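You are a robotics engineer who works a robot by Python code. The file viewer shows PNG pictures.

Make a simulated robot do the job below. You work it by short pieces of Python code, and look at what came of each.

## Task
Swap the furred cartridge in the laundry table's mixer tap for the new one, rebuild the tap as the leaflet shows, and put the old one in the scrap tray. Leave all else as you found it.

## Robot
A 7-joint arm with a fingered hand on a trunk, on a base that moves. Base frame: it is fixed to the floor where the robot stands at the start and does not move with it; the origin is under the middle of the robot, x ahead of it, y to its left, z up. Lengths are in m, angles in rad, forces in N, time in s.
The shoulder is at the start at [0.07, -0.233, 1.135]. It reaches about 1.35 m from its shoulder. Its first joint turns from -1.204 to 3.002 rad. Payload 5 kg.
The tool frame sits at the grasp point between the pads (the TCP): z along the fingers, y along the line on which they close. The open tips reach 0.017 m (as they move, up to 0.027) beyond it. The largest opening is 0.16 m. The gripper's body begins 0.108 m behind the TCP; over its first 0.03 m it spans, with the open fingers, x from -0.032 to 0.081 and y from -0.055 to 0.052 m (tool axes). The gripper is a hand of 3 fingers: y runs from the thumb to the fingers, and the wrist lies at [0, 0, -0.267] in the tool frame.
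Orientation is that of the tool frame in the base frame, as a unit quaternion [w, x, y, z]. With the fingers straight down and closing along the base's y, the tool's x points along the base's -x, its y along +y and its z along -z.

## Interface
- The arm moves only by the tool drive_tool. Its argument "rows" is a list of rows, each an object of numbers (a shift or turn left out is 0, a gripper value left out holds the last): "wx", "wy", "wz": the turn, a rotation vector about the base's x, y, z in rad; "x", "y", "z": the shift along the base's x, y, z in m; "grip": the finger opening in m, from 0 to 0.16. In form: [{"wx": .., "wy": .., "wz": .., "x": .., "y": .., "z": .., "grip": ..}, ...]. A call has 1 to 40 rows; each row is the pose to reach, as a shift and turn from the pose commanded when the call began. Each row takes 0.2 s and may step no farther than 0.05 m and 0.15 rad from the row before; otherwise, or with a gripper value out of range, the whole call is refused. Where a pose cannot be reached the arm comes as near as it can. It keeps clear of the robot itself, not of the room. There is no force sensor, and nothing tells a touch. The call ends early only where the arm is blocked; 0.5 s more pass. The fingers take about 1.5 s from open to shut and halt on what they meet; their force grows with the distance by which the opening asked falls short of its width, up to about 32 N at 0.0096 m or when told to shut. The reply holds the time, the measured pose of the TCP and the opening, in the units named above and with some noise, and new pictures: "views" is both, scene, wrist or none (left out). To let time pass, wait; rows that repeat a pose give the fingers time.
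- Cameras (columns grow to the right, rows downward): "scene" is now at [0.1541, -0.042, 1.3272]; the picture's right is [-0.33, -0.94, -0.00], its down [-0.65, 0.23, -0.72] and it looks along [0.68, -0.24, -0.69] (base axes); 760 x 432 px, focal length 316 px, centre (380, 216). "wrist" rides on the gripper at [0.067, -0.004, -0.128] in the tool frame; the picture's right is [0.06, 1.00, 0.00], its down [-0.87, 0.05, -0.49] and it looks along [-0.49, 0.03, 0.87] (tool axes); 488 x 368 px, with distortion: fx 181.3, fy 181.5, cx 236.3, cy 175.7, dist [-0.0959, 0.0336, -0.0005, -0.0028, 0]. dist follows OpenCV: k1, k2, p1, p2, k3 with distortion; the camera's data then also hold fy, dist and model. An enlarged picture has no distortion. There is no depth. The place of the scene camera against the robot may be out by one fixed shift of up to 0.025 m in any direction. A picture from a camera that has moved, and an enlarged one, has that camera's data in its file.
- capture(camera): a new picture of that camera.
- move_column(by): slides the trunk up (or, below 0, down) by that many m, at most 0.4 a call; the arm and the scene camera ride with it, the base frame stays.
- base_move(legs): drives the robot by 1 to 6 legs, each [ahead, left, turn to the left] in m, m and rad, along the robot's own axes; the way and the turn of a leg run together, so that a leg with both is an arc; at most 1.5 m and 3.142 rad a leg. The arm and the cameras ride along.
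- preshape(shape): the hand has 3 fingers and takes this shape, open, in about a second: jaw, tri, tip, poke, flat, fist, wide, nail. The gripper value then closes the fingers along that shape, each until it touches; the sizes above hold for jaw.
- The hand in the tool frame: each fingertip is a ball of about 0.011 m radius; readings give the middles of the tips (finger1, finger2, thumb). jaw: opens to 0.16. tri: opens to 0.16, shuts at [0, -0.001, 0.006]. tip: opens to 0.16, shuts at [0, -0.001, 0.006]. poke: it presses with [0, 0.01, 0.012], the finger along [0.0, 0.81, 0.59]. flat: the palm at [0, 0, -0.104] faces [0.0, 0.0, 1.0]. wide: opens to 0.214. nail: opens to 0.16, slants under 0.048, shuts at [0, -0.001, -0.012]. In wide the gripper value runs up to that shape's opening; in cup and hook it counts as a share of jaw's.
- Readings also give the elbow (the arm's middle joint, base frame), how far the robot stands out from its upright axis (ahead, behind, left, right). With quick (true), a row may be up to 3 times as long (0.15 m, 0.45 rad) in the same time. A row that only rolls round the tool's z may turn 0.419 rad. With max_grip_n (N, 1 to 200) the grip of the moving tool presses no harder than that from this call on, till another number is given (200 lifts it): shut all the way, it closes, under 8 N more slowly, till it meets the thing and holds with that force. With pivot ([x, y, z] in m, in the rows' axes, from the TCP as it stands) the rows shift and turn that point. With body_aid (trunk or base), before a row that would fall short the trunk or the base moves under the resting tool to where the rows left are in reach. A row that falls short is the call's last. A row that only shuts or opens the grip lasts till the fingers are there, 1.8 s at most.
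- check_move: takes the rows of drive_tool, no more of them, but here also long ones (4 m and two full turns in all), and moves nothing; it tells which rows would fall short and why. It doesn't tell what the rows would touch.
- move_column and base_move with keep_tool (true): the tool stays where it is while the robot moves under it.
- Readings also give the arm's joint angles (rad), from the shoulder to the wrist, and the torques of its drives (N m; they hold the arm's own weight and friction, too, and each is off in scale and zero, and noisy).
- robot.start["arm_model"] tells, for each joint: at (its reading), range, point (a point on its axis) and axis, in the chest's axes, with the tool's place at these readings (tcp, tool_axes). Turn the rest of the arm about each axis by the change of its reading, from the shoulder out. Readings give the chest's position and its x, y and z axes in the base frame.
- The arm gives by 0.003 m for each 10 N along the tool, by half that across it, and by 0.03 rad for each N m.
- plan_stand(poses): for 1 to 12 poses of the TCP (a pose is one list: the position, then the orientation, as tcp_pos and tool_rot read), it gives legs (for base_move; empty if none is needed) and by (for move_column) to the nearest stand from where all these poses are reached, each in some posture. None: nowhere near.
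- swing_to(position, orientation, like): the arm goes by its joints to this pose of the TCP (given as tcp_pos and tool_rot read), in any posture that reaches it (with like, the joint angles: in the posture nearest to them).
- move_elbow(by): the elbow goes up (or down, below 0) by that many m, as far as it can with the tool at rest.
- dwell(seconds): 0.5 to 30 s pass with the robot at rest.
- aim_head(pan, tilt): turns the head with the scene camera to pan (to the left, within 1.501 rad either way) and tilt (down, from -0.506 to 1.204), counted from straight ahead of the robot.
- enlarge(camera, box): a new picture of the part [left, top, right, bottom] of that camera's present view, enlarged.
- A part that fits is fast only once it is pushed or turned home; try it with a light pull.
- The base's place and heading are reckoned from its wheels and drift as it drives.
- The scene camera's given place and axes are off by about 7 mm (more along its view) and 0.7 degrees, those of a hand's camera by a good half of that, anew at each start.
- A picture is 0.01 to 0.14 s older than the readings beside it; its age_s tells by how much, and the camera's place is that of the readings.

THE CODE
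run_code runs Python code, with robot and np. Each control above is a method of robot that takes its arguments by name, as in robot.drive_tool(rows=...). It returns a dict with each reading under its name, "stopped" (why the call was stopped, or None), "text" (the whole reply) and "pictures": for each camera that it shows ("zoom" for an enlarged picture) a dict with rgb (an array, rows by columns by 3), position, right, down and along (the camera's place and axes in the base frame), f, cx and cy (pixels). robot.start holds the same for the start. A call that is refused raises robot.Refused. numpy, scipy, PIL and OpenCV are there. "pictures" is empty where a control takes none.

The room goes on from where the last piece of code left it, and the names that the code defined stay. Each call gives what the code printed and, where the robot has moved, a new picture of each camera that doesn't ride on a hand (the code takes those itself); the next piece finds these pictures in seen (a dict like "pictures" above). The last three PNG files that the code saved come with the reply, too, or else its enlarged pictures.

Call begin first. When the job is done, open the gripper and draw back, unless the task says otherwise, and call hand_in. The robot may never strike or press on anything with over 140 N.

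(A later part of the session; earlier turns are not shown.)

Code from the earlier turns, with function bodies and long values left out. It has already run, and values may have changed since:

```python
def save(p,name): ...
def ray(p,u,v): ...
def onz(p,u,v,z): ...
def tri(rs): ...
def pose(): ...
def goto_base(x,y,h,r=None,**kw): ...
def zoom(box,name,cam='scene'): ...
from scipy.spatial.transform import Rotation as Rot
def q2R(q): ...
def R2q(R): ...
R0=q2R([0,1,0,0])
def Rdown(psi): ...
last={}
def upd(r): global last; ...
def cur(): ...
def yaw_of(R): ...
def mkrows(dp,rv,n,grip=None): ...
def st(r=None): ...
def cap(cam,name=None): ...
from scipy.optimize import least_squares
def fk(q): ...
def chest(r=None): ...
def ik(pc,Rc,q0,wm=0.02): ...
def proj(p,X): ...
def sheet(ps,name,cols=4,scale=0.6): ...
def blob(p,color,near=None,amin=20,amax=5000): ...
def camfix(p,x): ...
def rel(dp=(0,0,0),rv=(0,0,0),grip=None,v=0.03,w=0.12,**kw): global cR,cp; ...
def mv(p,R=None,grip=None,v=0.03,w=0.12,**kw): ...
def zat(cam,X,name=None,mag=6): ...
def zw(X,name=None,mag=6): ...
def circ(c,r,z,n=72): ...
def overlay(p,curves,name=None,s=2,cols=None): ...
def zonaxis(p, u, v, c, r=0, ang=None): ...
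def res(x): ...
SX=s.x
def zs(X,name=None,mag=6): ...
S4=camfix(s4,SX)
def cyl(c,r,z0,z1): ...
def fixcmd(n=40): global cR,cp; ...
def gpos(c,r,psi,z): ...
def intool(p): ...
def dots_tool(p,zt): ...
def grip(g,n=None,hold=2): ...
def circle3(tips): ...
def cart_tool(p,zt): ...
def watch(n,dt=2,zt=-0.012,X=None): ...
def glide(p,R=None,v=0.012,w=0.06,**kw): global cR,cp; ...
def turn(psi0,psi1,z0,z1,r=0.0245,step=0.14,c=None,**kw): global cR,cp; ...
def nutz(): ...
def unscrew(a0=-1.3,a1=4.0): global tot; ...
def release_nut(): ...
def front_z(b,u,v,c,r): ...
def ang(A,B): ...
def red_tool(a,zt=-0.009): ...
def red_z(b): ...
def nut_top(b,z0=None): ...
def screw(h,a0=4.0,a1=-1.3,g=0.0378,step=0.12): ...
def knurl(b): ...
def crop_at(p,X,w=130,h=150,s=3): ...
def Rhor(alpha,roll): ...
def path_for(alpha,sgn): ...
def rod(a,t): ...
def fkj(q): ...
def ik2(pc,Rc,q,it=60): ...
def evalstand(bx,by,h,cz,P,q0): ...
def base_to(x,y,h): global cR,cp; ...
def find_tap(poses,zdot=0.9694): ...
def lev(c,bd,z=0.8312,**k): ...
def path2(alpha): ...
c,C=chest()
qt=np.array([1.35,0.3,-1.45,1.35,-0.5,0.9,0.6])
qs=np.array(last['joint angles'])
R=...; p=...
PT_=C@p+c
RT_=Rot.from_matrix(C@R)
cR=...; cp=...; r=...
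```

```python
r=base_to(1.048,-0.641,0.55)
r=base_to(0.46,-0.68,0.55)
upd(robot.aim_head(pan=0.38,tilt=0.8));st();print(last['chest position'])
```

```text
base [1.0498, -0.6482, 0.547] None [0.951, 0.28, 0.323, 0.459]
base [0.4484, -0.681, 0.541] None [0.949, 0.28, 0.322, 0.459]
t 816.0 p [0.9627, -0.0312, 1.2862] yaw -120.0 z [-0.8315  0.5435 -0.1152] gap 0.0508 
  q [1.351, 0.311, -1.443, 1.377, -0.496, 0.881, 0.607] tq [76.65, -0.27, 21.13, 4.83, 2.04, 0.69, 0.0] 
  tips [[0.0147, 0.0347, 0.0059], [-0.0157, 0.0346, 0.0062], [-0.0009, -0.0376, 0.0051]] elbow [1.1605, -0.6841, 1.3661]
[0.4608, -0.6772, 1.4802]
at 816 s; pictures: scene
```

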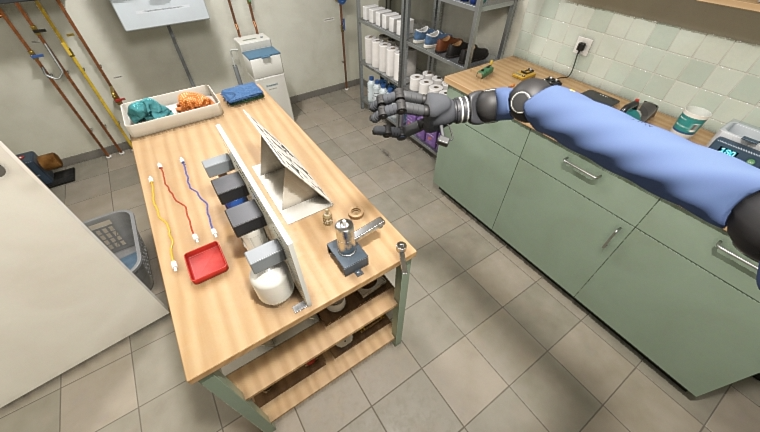

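```python
AL=np.radians(150)
def chk(p,R):
    t=robot.check_move(rows=mkrows(np.array(p)-cp,(R*cR.inv()).as_rotvec(),1))['text'];print(t.split('\n')[0]);return 'every row is in reach' in t
if chk([1.07,-0.20,1.22],Rhor(AL,0)):
    glide([1.07,-0.20,1.22],Rhor(AL,0),v=0.025,w=0.1);st()
    upd(robot.move_column(by=-0.28));cp,cR=cur();st()
    upd(robot.aim_head(pan=0.36,tilt=0.68))
    rel(grip=0.08)
    w=cap('wrist','z0.png')
    b=zs([0.92,-0.06,0.88],'z1.png',3.5)
```

```text
every row is in reach
t 819.7 p [1.0701, -0.1991, 1.2192] yaw -120.0 z [-0.8659  0.5003  0.0019] gap 0.0508 
  q [1.239, 0.52, -1.403, 1.358, -0.677, 1.168, 0.784] tq [72.61, 5.61, 20.35, 5.06, 1.48, 0.9, -0.19] 
  tips [[0.0147, 0.0347, 0.0059], [-0.0157, 0.0346, 0.0062], [-0.0009, -0.0376, 0.0051]] elbow [1.1723, -0.8125, 1.3221]
t 824.0 p [1.069, -0.1988, 0.9399] yaw -119.8 z [-0.8674  0.4975  0.0032] gap 0.0508 
  q [1.251, 0.524, -1.429, 1.358, -0.634, 1.176, 0.813] tq [73.52, 4.16, 19.77, 4.81, 1.56, 1.16, -0.02] 
  tips [[0.0147, 0.0347, 0.0059], [-0.0157, 0.0346, 0.0062], [-0.0009, -0.0376, 0.0051]] elbow [1.1731, -0.8104, 1.0472]
at 826 s; pictures: scene, z0.png, z1.png
```

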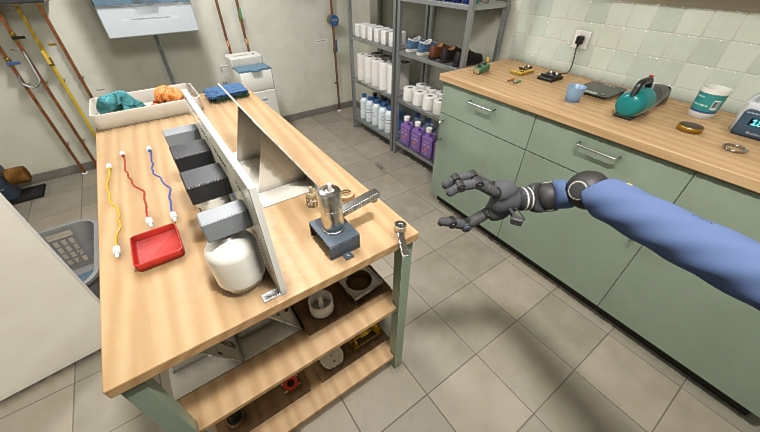

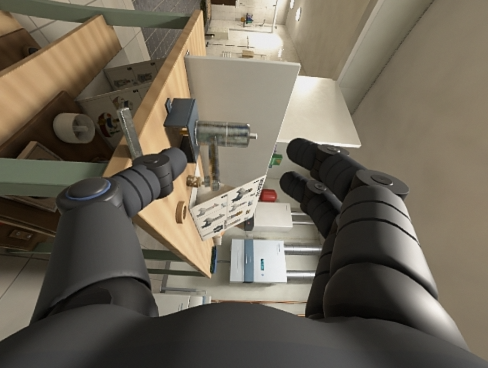

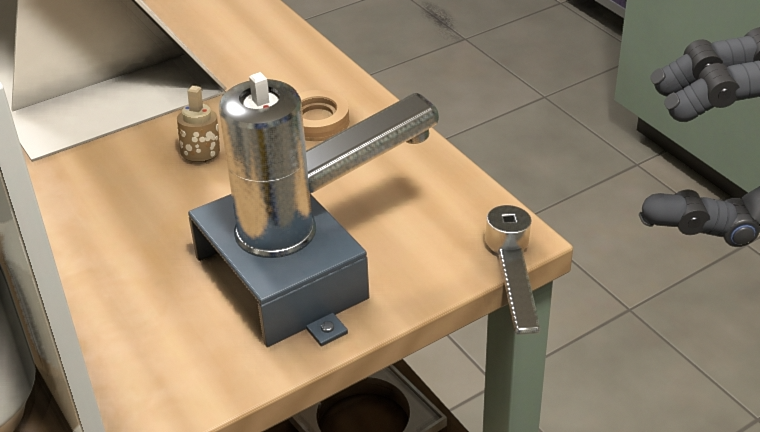

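```python
G0=b
print('scene est: socket',onz(b,509,218,0.827),'tip',onz(b,527,328,0.808),'stem',onz(b,258,76,0.990),'corner',onz(b,573,247,0.8))
rel(grip=0.13)
glide([1.04,-0.16,0.96],Rhor(AL,0)*Rot.from_rotvec([0,0,0]),v=0.02);upd(robot.dwell(seconds=0.5))
G1=zw([0.99,-0.10,0.815],None,3);overlay(G1,[],'z0.png',2)
G2=zw([0.8337,-0.008,0.97],None,5);overlay(G2,[],'z1.png',2)
G3=zs([0.92,-0.06,0.90],None,5);overlay(G3,[],'z2.png',1.7)
```

```text
scene est: socket [ 1.0235 -0.0609  0.827 ] tip [ 0.967  -0.1481  0.808 ] stem [0.8554 0.0171 0.99  ] corner [ 1.0626 -0.0974  0.8   ]
at 829 s; pictures: scene, z0.png, z1.png, z2.png
```

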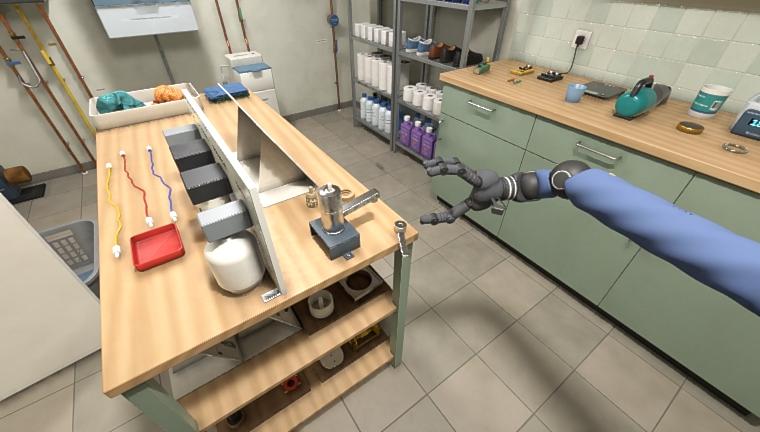

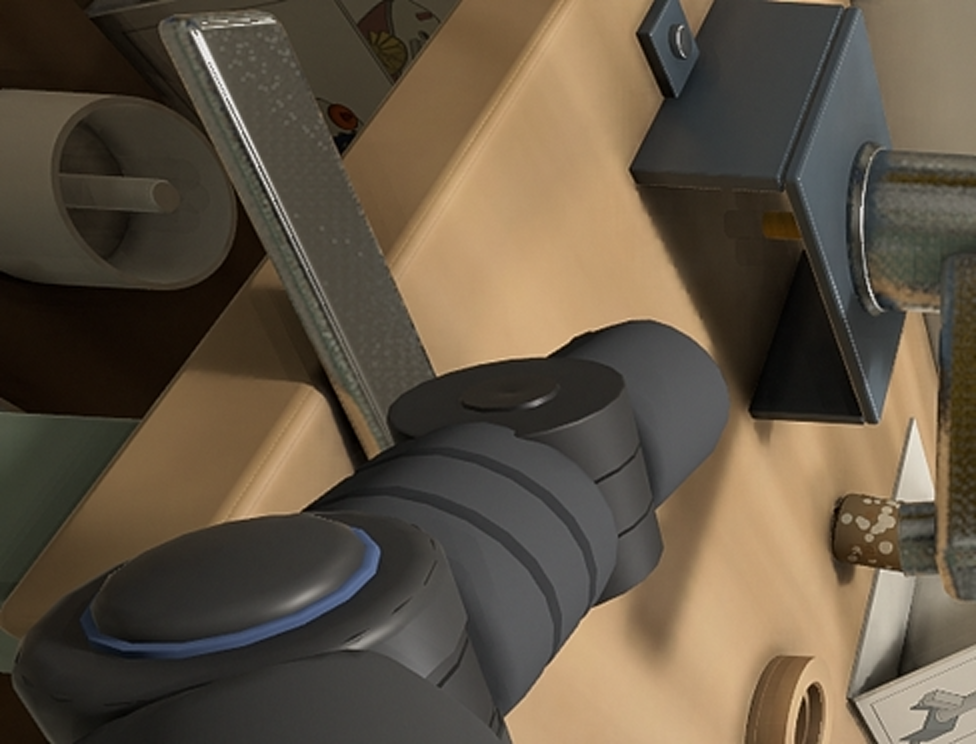

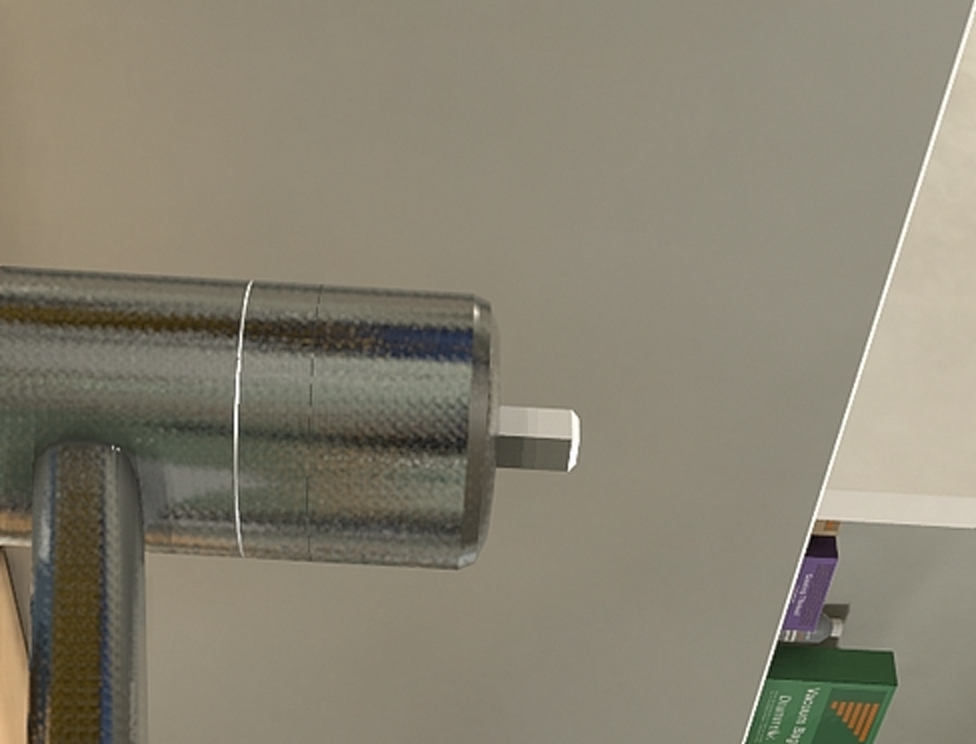

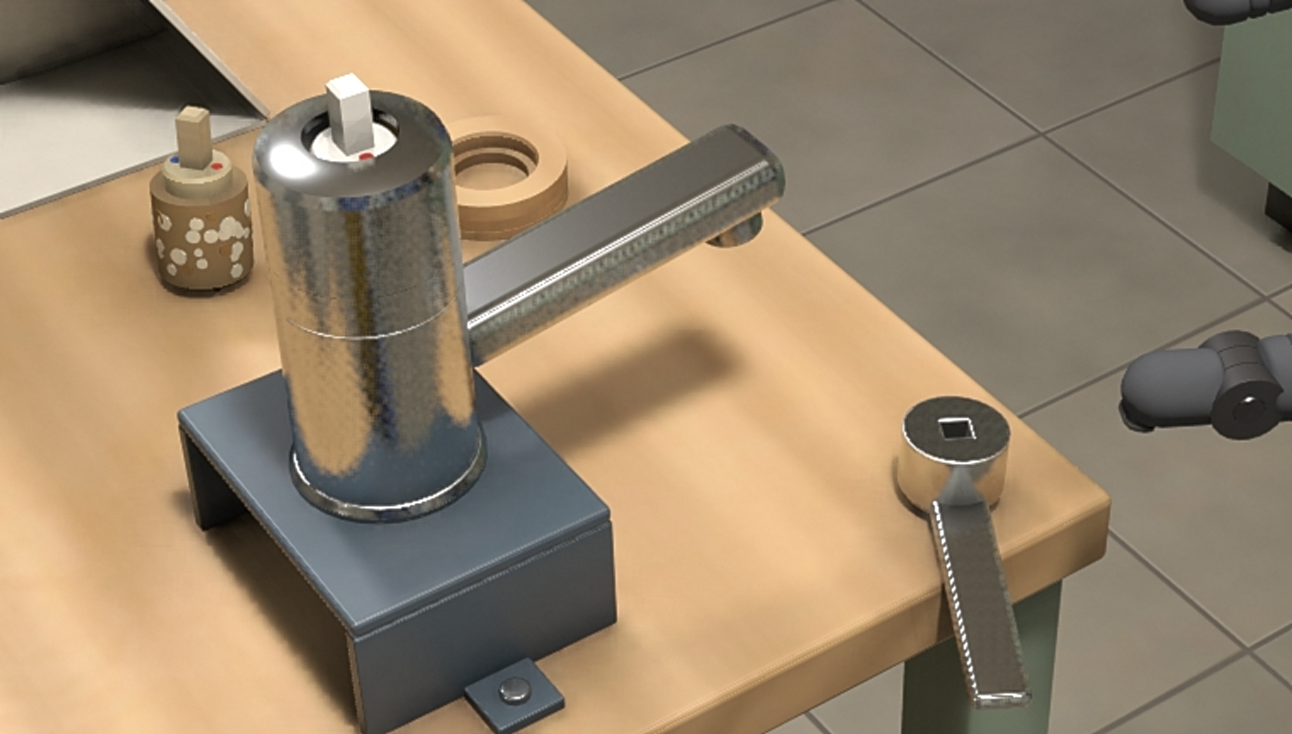

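```python
if chk([1.05,-0.165,0.90],Rhor(AL,1.5)):
    glide([1.05,-0.165,0.96],Rhor(AL,1.5),v=0.02,w=0.1);glide([1.06,-0.165,0.87],v=0.02);upd(robot.dwell(seconds=0.5));st()
    G4=zw([0.99,-0.10,0.815],None,3);overlay(G4,[],'z0.png',2)
    G5=zw([0.845,-0.01,0.90],None,2.2);overlay(G5,[],'z1.png',2)
```

```text
every row is in reach
t 835.9 p [1.0582, -0.1637, 0.869] yaw -120.5 z [-0.8687  0.4953 -0.001 ] gap 0.1281 
  q [1.136, 0.361, -1.246, 1.124, -1.14, 1.101, 1.85] tq [76.83, 2.51, 17.61, 7.8, 0.6, 1.04, 0.0] 
  tips [[0.0145, 0.0747, 0.006], [-0.014, 0.0755, 0.0075], [0.0005, -0.0771, 0.0047]] elbow [1.1397, -0.7354, 0.9845]
at 836 s; pictures: scene, z0.png, z1.png
```

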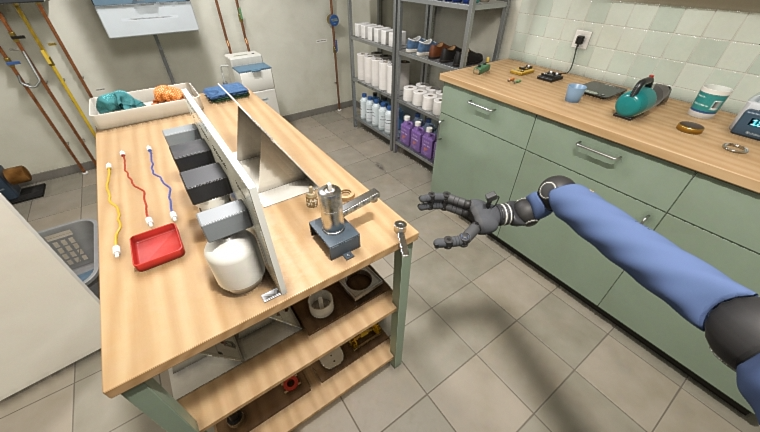

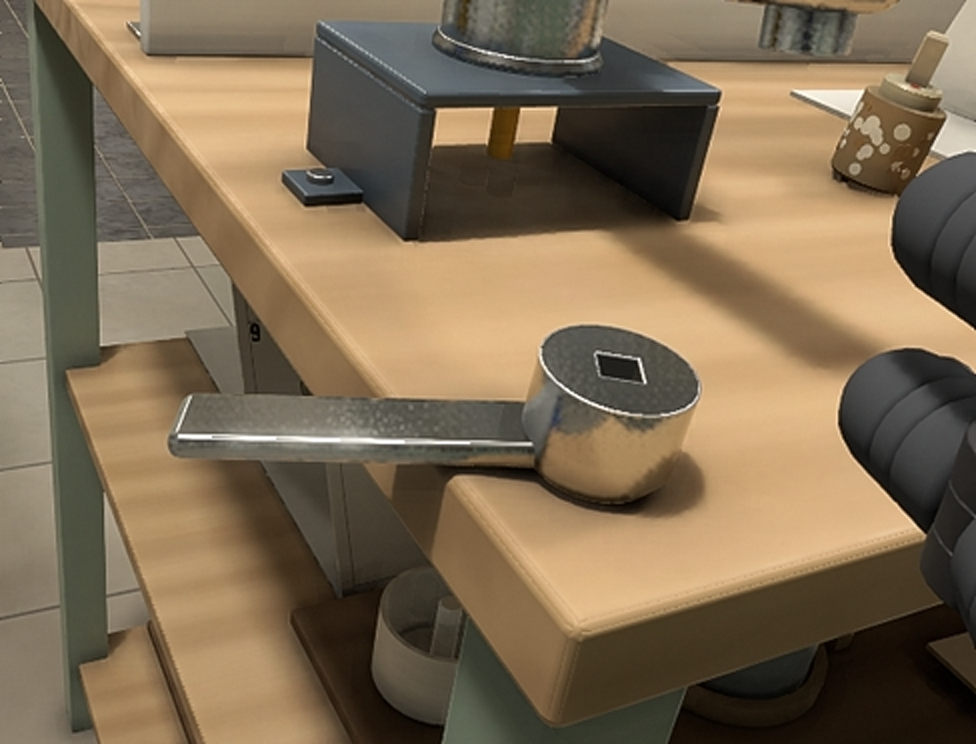

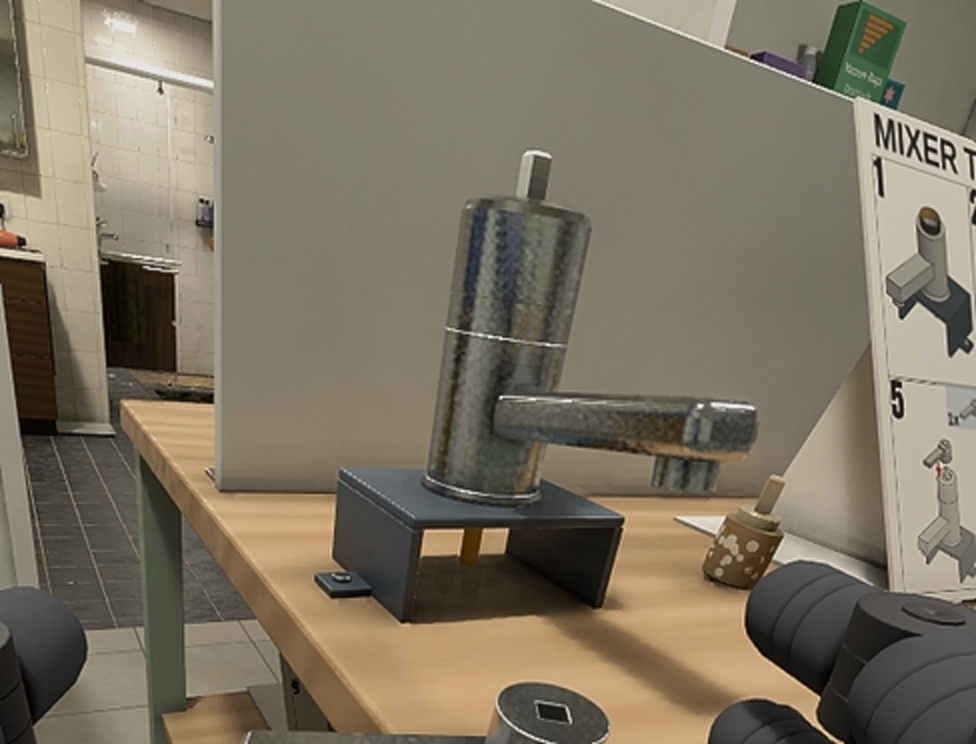

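```python
OB=[(G1,2,dict(T=(234,18),W=(683,40))),(G2,2,dict(S=(579,441))),(G4,2,dict(H=(620,367),T=(184,415),W=(320,175),K=(578,630))),(G5,2,dict(S=(537,152),W=(341,576),H=(553,713)))]
OS=[(G3,1.7,dict(S=(347,79),W=(515,688),H=(956,429),T=(1002,695),K=(1108,497)))]
names='SWHTK'
PB=dict(S=[0.8337,-0.0077,0.990],W=[0.8338,-0.080,0.8065],H=[1.0055,-0.0797,0.827],T=[0.9612,-0.1615,0.807],K=[1.046,-0.111,0.7995])
def res(x):
    P={n:x[6+3*i:9+3*i] for i,n in enumerate(names)};o=[]
    for p,s_,d in OB:
        for n,uv in d.items(): o+=list((proj(p,P[n])-np.array(uv)/s_)/2.5)
    for p,s_,d in OS:
        q=camfix(p,x[:6])
        for n,uv in d.items(): o+=list((proj(q,P[n])-np.array(uv)/s_)/1.0)
    Rz=Rot.from_rotvec([0,0,x[-1]])
    for n in names: o+=list((Rz.apply(np.array(PB[n])-PB['S'])+PB['S']+x[-4:-1]-P[n])/(0.002 if n in 'TK' else 0.001))
    return np.r_[o,x[:3]/0.02,x[3:6]/0.012,x[-2]/0.002]
s=least_squares(res,np.r_[np.zeros(6),np.ravel([PB[n] for n in names]),np.zeros(4)],x_scale=0.001)
P={n:s.x[6+3*i:9+3*i] for i,n in enumerate(names)};SX2=s.x[:6]
print(SX2,s.x[-4:],P,s.fun.round(1))
bd=P['T']-P['H'];print(np.degrees(np.arctan2(bd[1],bd[0])),np.linalg.norm(bd[:2]))
def zs(X,name=None,mag=6): return camfix(camfix(zat('scene',X,name,mag),SX),SX2)
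```

```text
[ 0.0106  0.01   -0.0157 -0.0033  0.005  -0.0053] [ 0.0204  0.      0.0005 -0.0506] {'S': array([ 0.8542, -0.0076,  0.9907]), 'W': array([ 0.8508, -0.08  ,  0.8076]), 'H': array([ 1.0219, -0.0877,  0.8282]), 'T': array([ 0.972 , -0.1694,  0.8017]), 'K': array([ 1.0619, -0.1217,  0.8003])} [ 1.1  0.8 -0.2  0.3  0.4  0.2 -0.3  0.6 -1.4  0.4 -0.6  0.7  0.  -0.1
 -0.3  0.5 -0.3  0.7 -0.2  0.3 -0.   0.2 -0.3 -0.1  0.1  0.   0.4 -0.2
 -0.1  0.1 -0.1 -0.  -0.2 -0.2  0.1 -0.6  0.2 -0.6 -0.7  0.8  0.8  2.9
 -0.5  0.1 -0.1  0.5  0.5 -0.8 -0.3  0.4 -0.4  0.2]
-121.38237471451303 0.09570564639986573
at 836 s; pictures: none, as the robot has not moved
```

```python
print('as found tip top',zonaxis(S4,748/1.5,350/1.5,[0.8315+0.095,-0.008]),'near root',zonaxis(S4,609/1.5,208/1.5,[0.8315+0.016,-0.008-0.009]),'tip corner',zonaxis(S4,716/1.5,354/1.5,[0.8315+0.095,-0.017]))
def lever_curves(p,R,zt=0.024,zb=0.017,sl=0.0,L=0.097):
    # lever frame: origin at the socket mouth, z up through the hub, x along the blade
    cur_=[circ([0,0],0.0175,0),circ([0,0],0.0175,0.023),circ([0,0],0.015,0.026)]
    for z in (zt,zb): cur_.append(np.array([[0.015,-0.01,z],[L,-0.01,z+sl*(L-0.015)],[L,0.01,z+sl*(L-0.015)],[0.015,0.01,z]]))
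    cur_.append(np.array([[-1,-1,0],[1,-1,0],[1,1,0],[-1,1,0],[-1,-1,0]])*0.005)
    return [R.apply(c_)+p for c_ in cur_]
overlay(S4,lever_curves(np.array([0.8315,-0.008,0.9743]),Rot.identity()),'z0.png',1.8)
RL=Rot.from_rotvec([0,0,np.arctan2(bd[1],bd[0])])*Rot.from_rotvec([0,0.07,0])*Rot.from_rotvec([np.pi,0,0])
overlay(G4,lever_curves(P['H'],RL),'z1.png',2.2)
```

```text
as found tip top [ 0.9269 -0.0071  1.0041] near root [ 0.8477 -0.0165  0.9983] tip corner [ 0.9271 -0.0154  1.0051]
at 836 s; pictures: z0.png, z1.png
```

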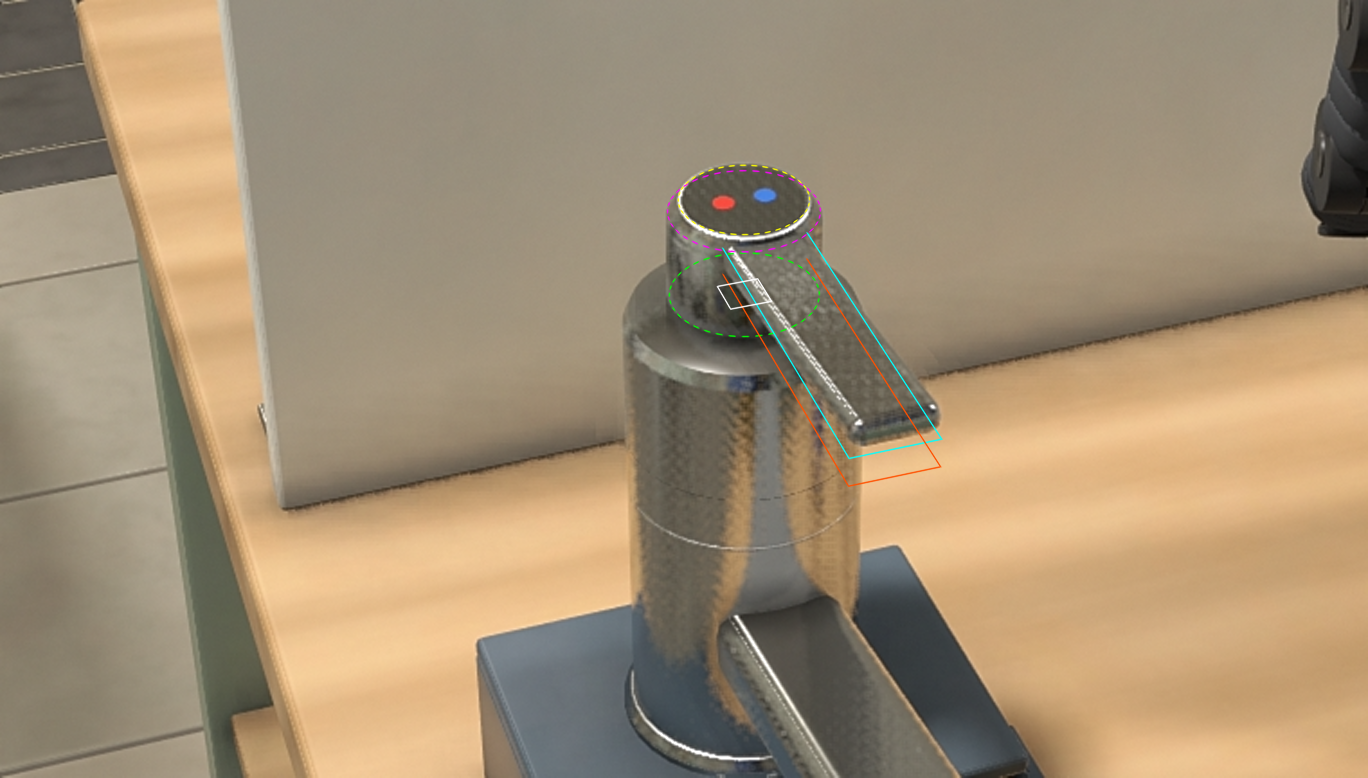

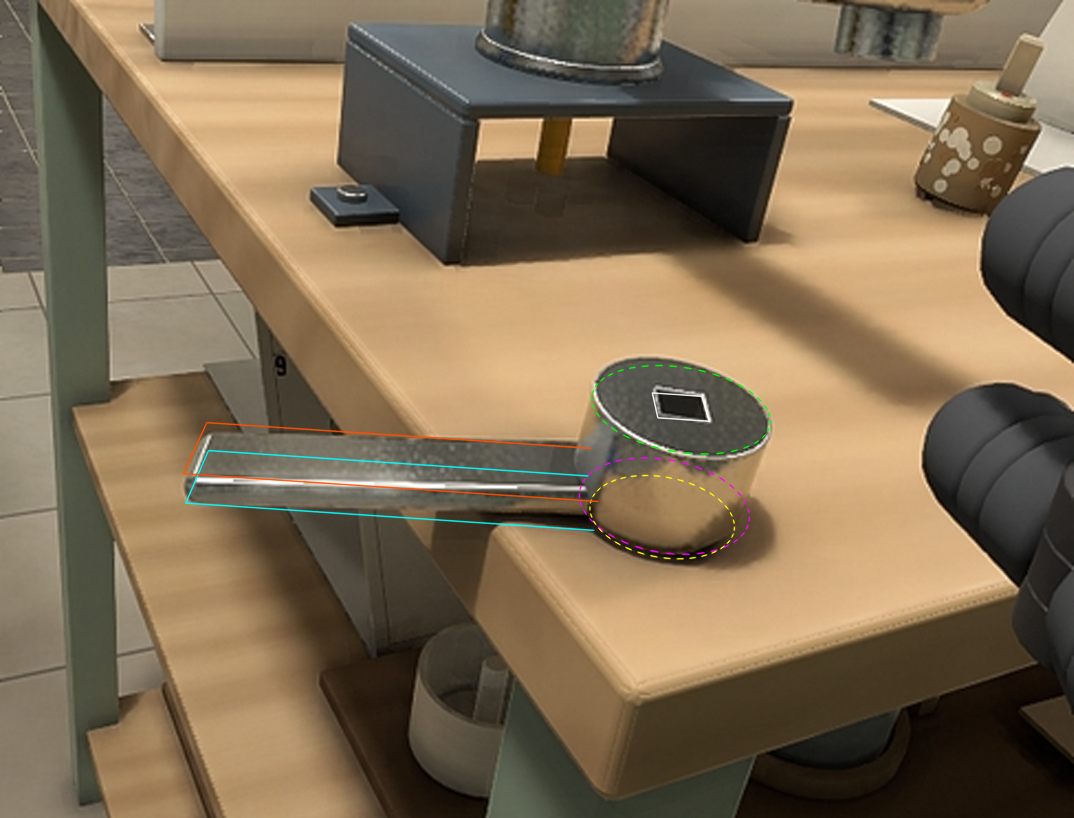

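```python
LM=dict(zt=0.0228,zb=0.0168,sl=0.105,L=0.0965)
overlay(S4,lever_curves(np.array([0.8315,-0.008,0.9743]),Rot.identity(),**LM),'z0.png',1.5)
BDIR=np.arctan2(bd[1],bd[0])
RL=Rot.from_rotvec([0,0,BDIR])*Rot.from_rotvec([np.pi,0,0])
overlay(G4,lever_curves(P['H'],RL,**LM),'z1.png',2.2)
overlay(camfix(G3,SX2),lever_curves(P['H'],RL,**LM),'z2.png',1.7)
```

```text
at 836 s; pictures: z0.png, z1.png, z2.png
```

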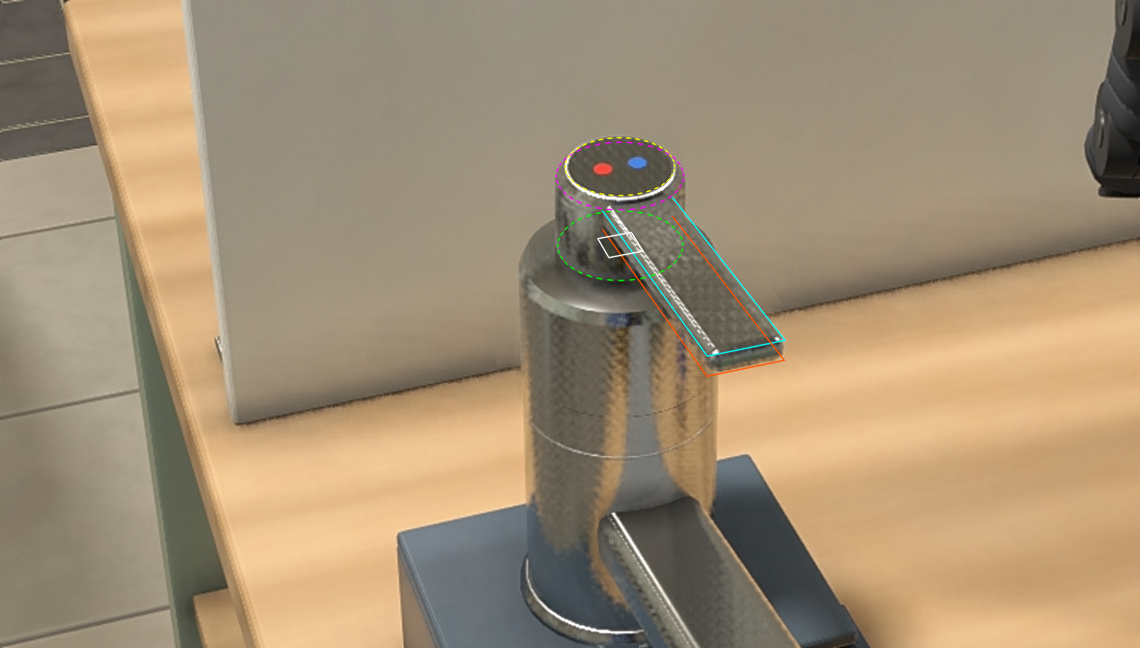

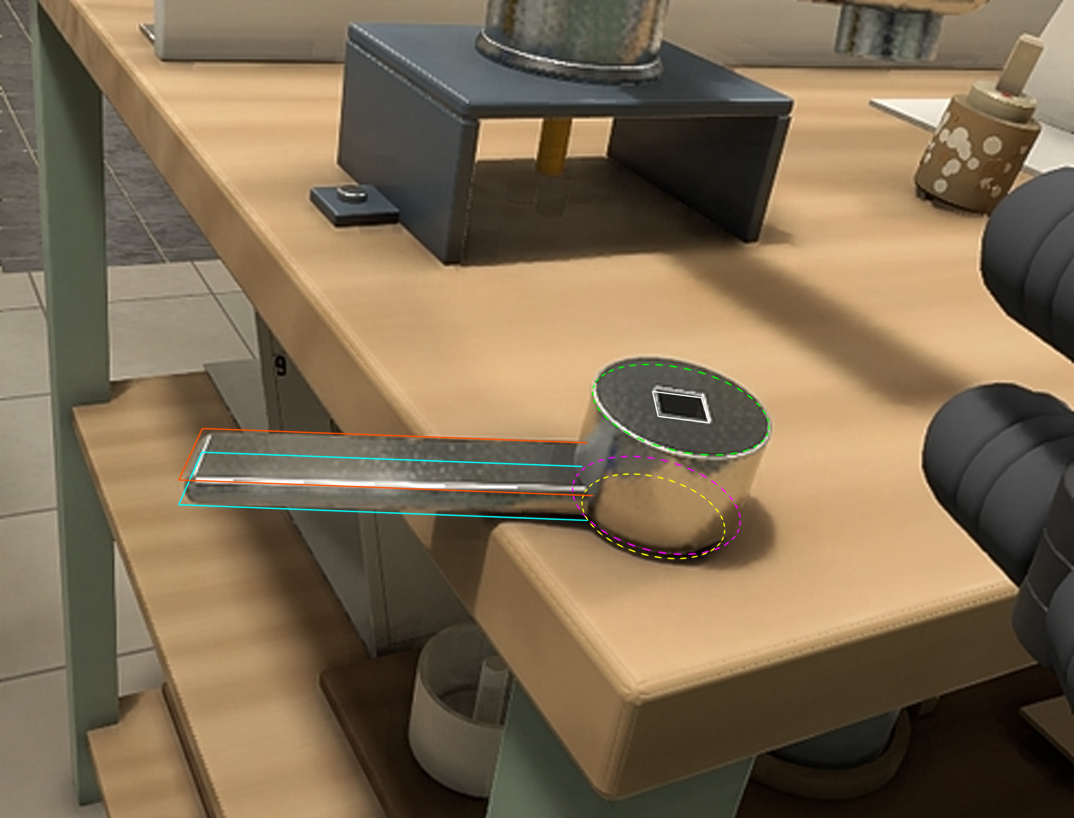

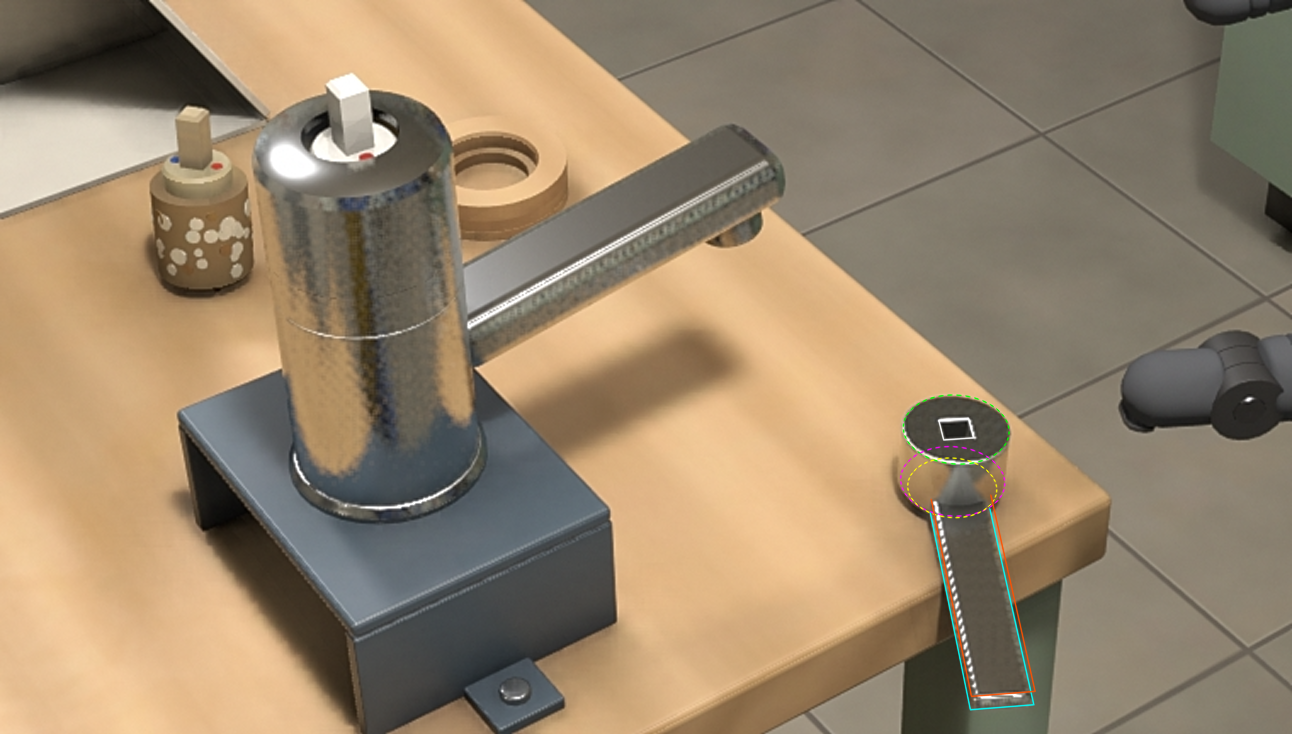

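```python
sl=np.arctan(0.105)
xg=np.array([np.cos(sl),0,np.sin(sl)]);yg=np.array([np.sin(sl),0,-np.cos(sl)]);zg=np.array([0,1.,0])
RG=Rot.from_matrix(np.c_[xg,yg,zg])
PG=np.array([0.062,0,0.0198+0.105*0.047])-0.0055*zg+0.0007*yg
R1=RL*RG;P1=P['H']+RL.apply(PG);d1=R1.apply([0,0,1]);print(P1,R1.as_matrix())
glide([1.08,-0.195,0.94],v=0.02)
rel(grip=0.035)
glide([1.08,-0.195,0.94],R1,v=0.02,w=0.1)
chk(P1-0.09*d1,R1);chk(P1,R1)
glide(P1-0.09*d1,R1,v=0.015);glide(P1-0.06*d1,R1,v=0.01);glide(P1-0.04*d1,R1,v=0.01);st()
print('meas-cmd',(np.array(last['tcp_pos'])-cp)*1000,(q2R(last['tool_rot'])*cR.inv()).as_rotvec());fixcmd(6)
a=zw(P1,None,2.5);overlay(a,lever_curves(P['H'],RL,**LM),'z0.png',2)
b=zs(P1,None,6);overlay(b,lever_curves(P['H'],RL,**LM),'z1.png',1.6)
```

```text
[ 0.9942 -0.1436  0.8042] [[-0.5179 -0.0544 -0.8537]
 [-0.849  -0.0891  0.5207]
 [-0.1044  0.9945  0.    ]]
every row is in reach
every row is in reach
t 851.2 p [1.0295, -0.1646, 0.8041] yaw -121.5 z [-0.8526  0.5225 -0.0009] gap 0.0344 
  q [1.15, 0.426, -1.529, 1.243, -0.564, 1.145, 0.599] tq [71.83, 4.02, 18.1, 7.84, 1.32, 1.08, -0.15] 
  tips [[0.0146, 0.0278, 0.0067], [-0.0149, 0.0287, 0.0058], [0.0, -0.029, 0.0047]] elbow [1.1457, -0.7673, 0.988]
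meas-cmd [ 1.1092 -0.1925 -0.09  ] [-0.0043  0.0016 -0.002 ]
offset [ 0.3447 -0.4209 -0.6117] [ 2.3787 -1.871   2.9566] sd [0.5379 0.731  0.5075]
at 851 s; pictures: scene, z0.png, z1.png
```

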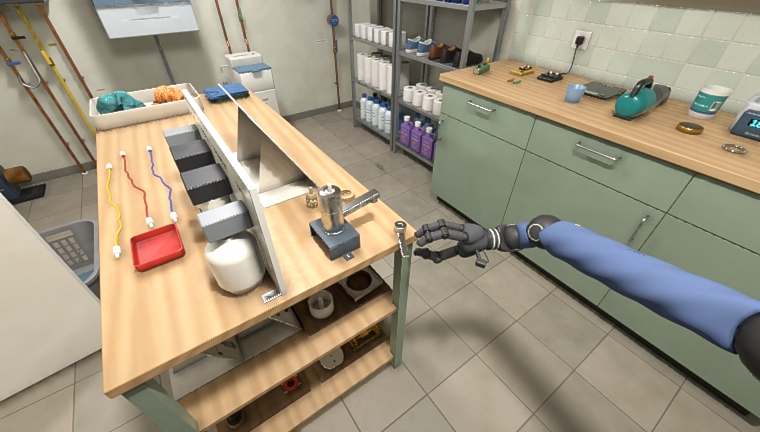

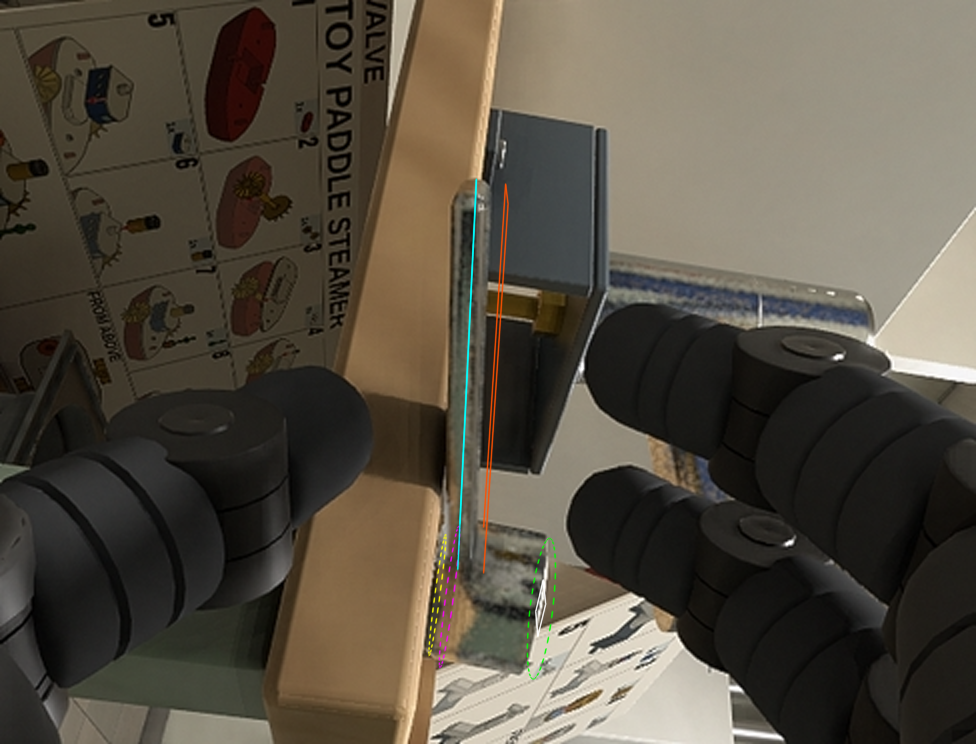

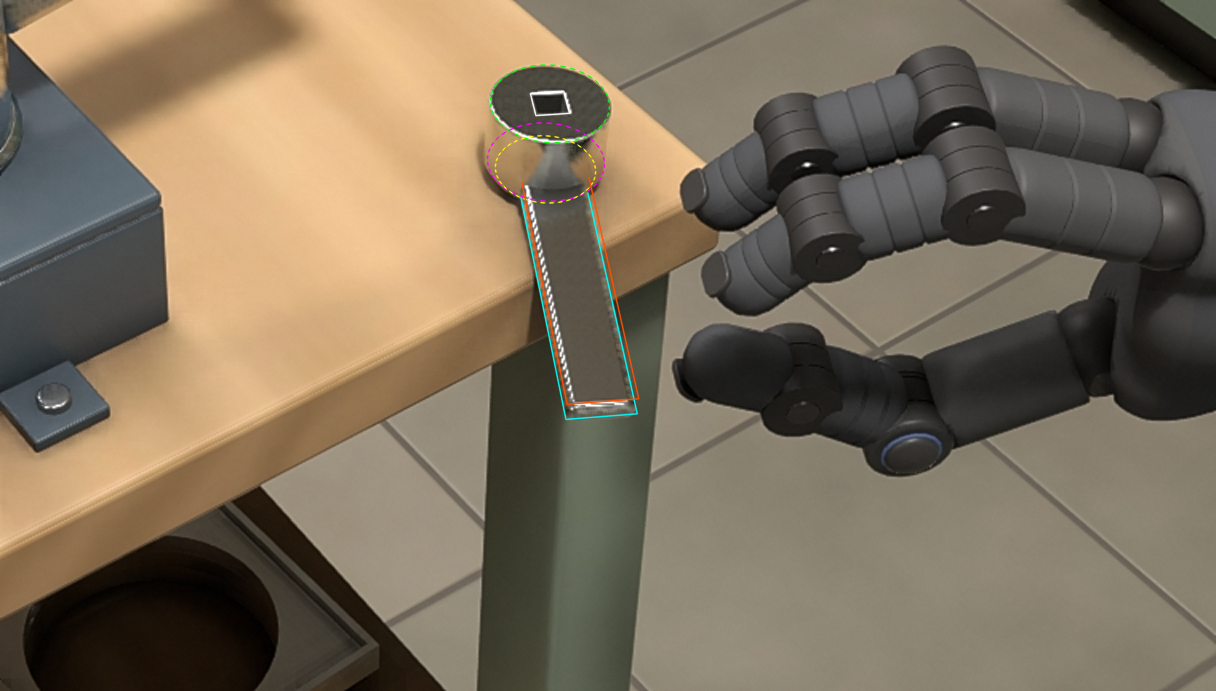

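```python
t=intool(a)
for uv in ((471,230),(464,430),(461,540)): print(onz(t,uv[0]/2,uv[1]/2,0.0375)*1000)
P1b=P1-[0,0,0.001]
glide(P1b-0.015*d1,R1,v=0.006);glide(P1b,R1,v=0.004);st()
a=zw(cp,None,3);tipsc=[np.array(tp)+np.c_[0.0105*np.cos(np.linspace(0,6.3,40)),0.0105*np.sin(np.linspace(0,6.3,40)),np.zeros(40)] for tp in last['fingertips']]
overlay(intool(a),tipsc+[np.array([[-0.06,-0.0007,0.0055],[0.035,-0.0007,0.0055]])],'z0.png',2)
b=zs(P1,None,6);overlay(b,[cp+cR.apply(c_) for c_ in tipsc]+lever_curves(P['H'],RL,**LM)[3:4],'z1.png',1.6)
```

```text
[28.7526 -3.001  37.5   ]
[-12.7403  -2.3043  37.5   ]
[-40.3378  -1.6477  37.5   ]
t 854.6 p [0.9952, -0.1439, 0.8042] yaw -121.6 z [-0.8516  0.5242 -0.0019] gap 0.0344 
  q [1.138, 0.407, -1.527, 1.288, -0.511, 1.084, 0.642] tq [71.5, 3.12, 20.33, 7.71, 1.61, 0.97, 0.08] 
  tips [[0.0146, 0.0278, 0.0067], [-0.0149, 0.0287, 0.0058], [0.0, -0.029, 0.0047]] elbow [1.1393, -0.7593, 0.9821]
at 855 s; pictures: scene, z0.png, z1.png
```

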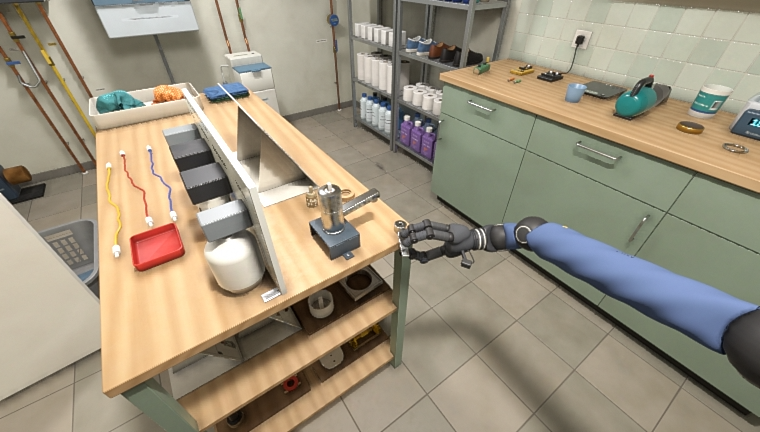

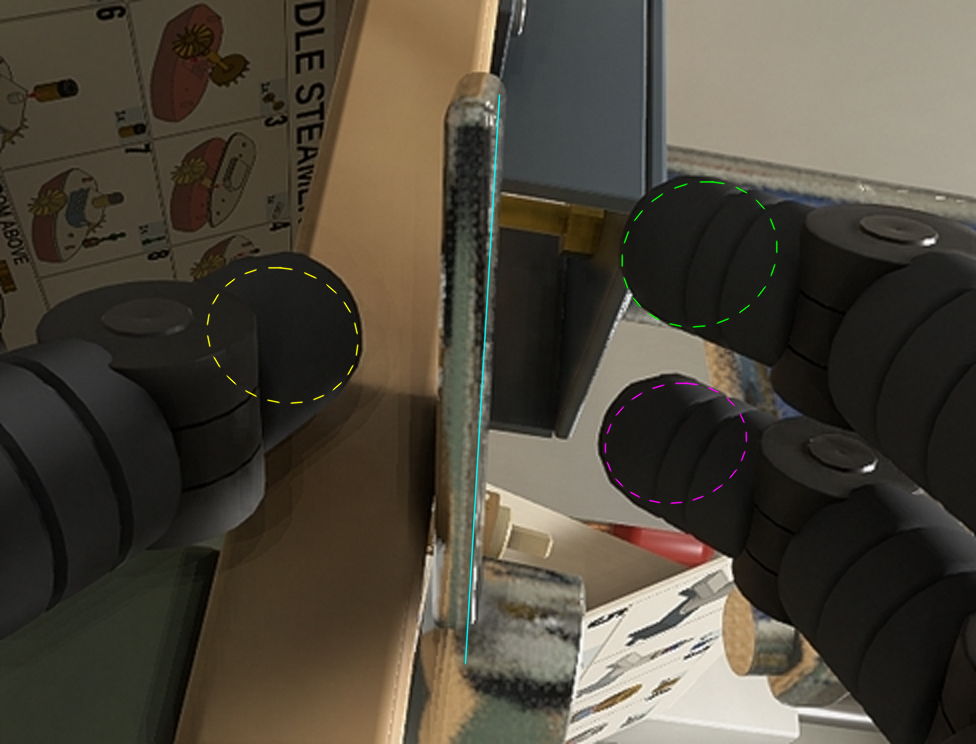

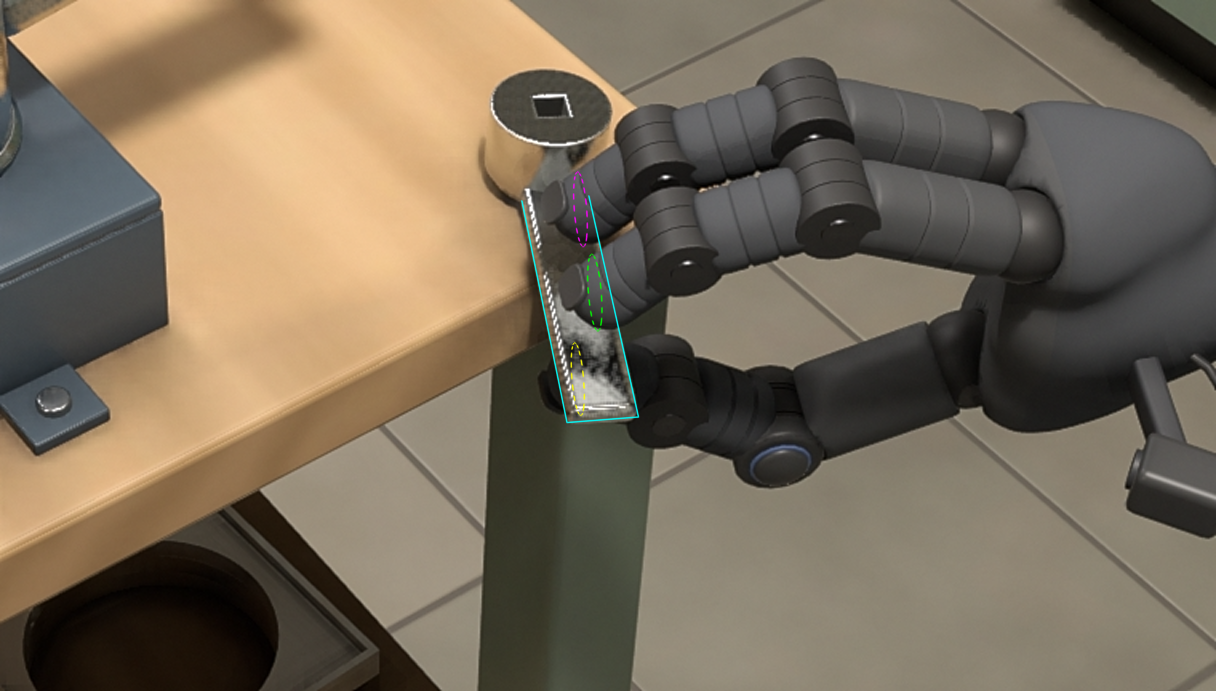

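```python
glide(cp-[0,0,0.002],v=0.002)
grip(0.02,200,1);grip(0.012,200,1)
a0=zw(cp,None,3)
grip(0.0,16,4);st()
a1=zw(cp,None,3)
glide(cp+[0,0,0.005],v=0.002);upd(robot.dwell(seconds=1.0));st()
a2=zw(cp,None,3)
b=zs(P1,None,6);overlay(b,lever_curves(P['H']+[0,0,0.005],RL,**LM)[:4],'z1.png',1.6)
upd(robot.dwell(seconds=3.0));a3=zw(cp,None,3)
sheet([a0,a1,a2,a3],'z0.png',2,1.3)
```

```text
t 858.9 p [0.9944, -0.1441, 0.8012] yaw -121.6 z [-0.8514  0.5246  0.    ] gap 0.0035 
  q [1.136, 0.405, -1.529, 1.285, -0.51, 1.086, 0.641] tq [71.06, 2.78, 18.75, 6.19, 1.28, 1.01, -0.06] 
  tips [[0.015, 0.0114, 0.0054], [-0.0151, 0.012, 0.0057], [0.0002, -0.0113, 0.0043]] elbow [1.1375, -0.7585, 0.9802]
t 861.0 p [0.994, -0.1437, 0.8055] yaw -121.7 z [-0.851   0.5252 -0.0012] gap 0.0037 
  q [1.138, 0.408, -1.522, 1.292, -0.513, 1.08, 0.646] tq [73.16, 2.5, 19.8, 8.25, 1.61, 1.33, -0.02] 
  tips [[0.015, 0.0114, 0.0054], [-0.0148, 0.0115, 0.0062], [0.0002, -0.0113, 0.0043]] elbow [1.1411, -0.7574, 0.9784]
at 864 s; pictures: scene, z1.png, z0.png
```

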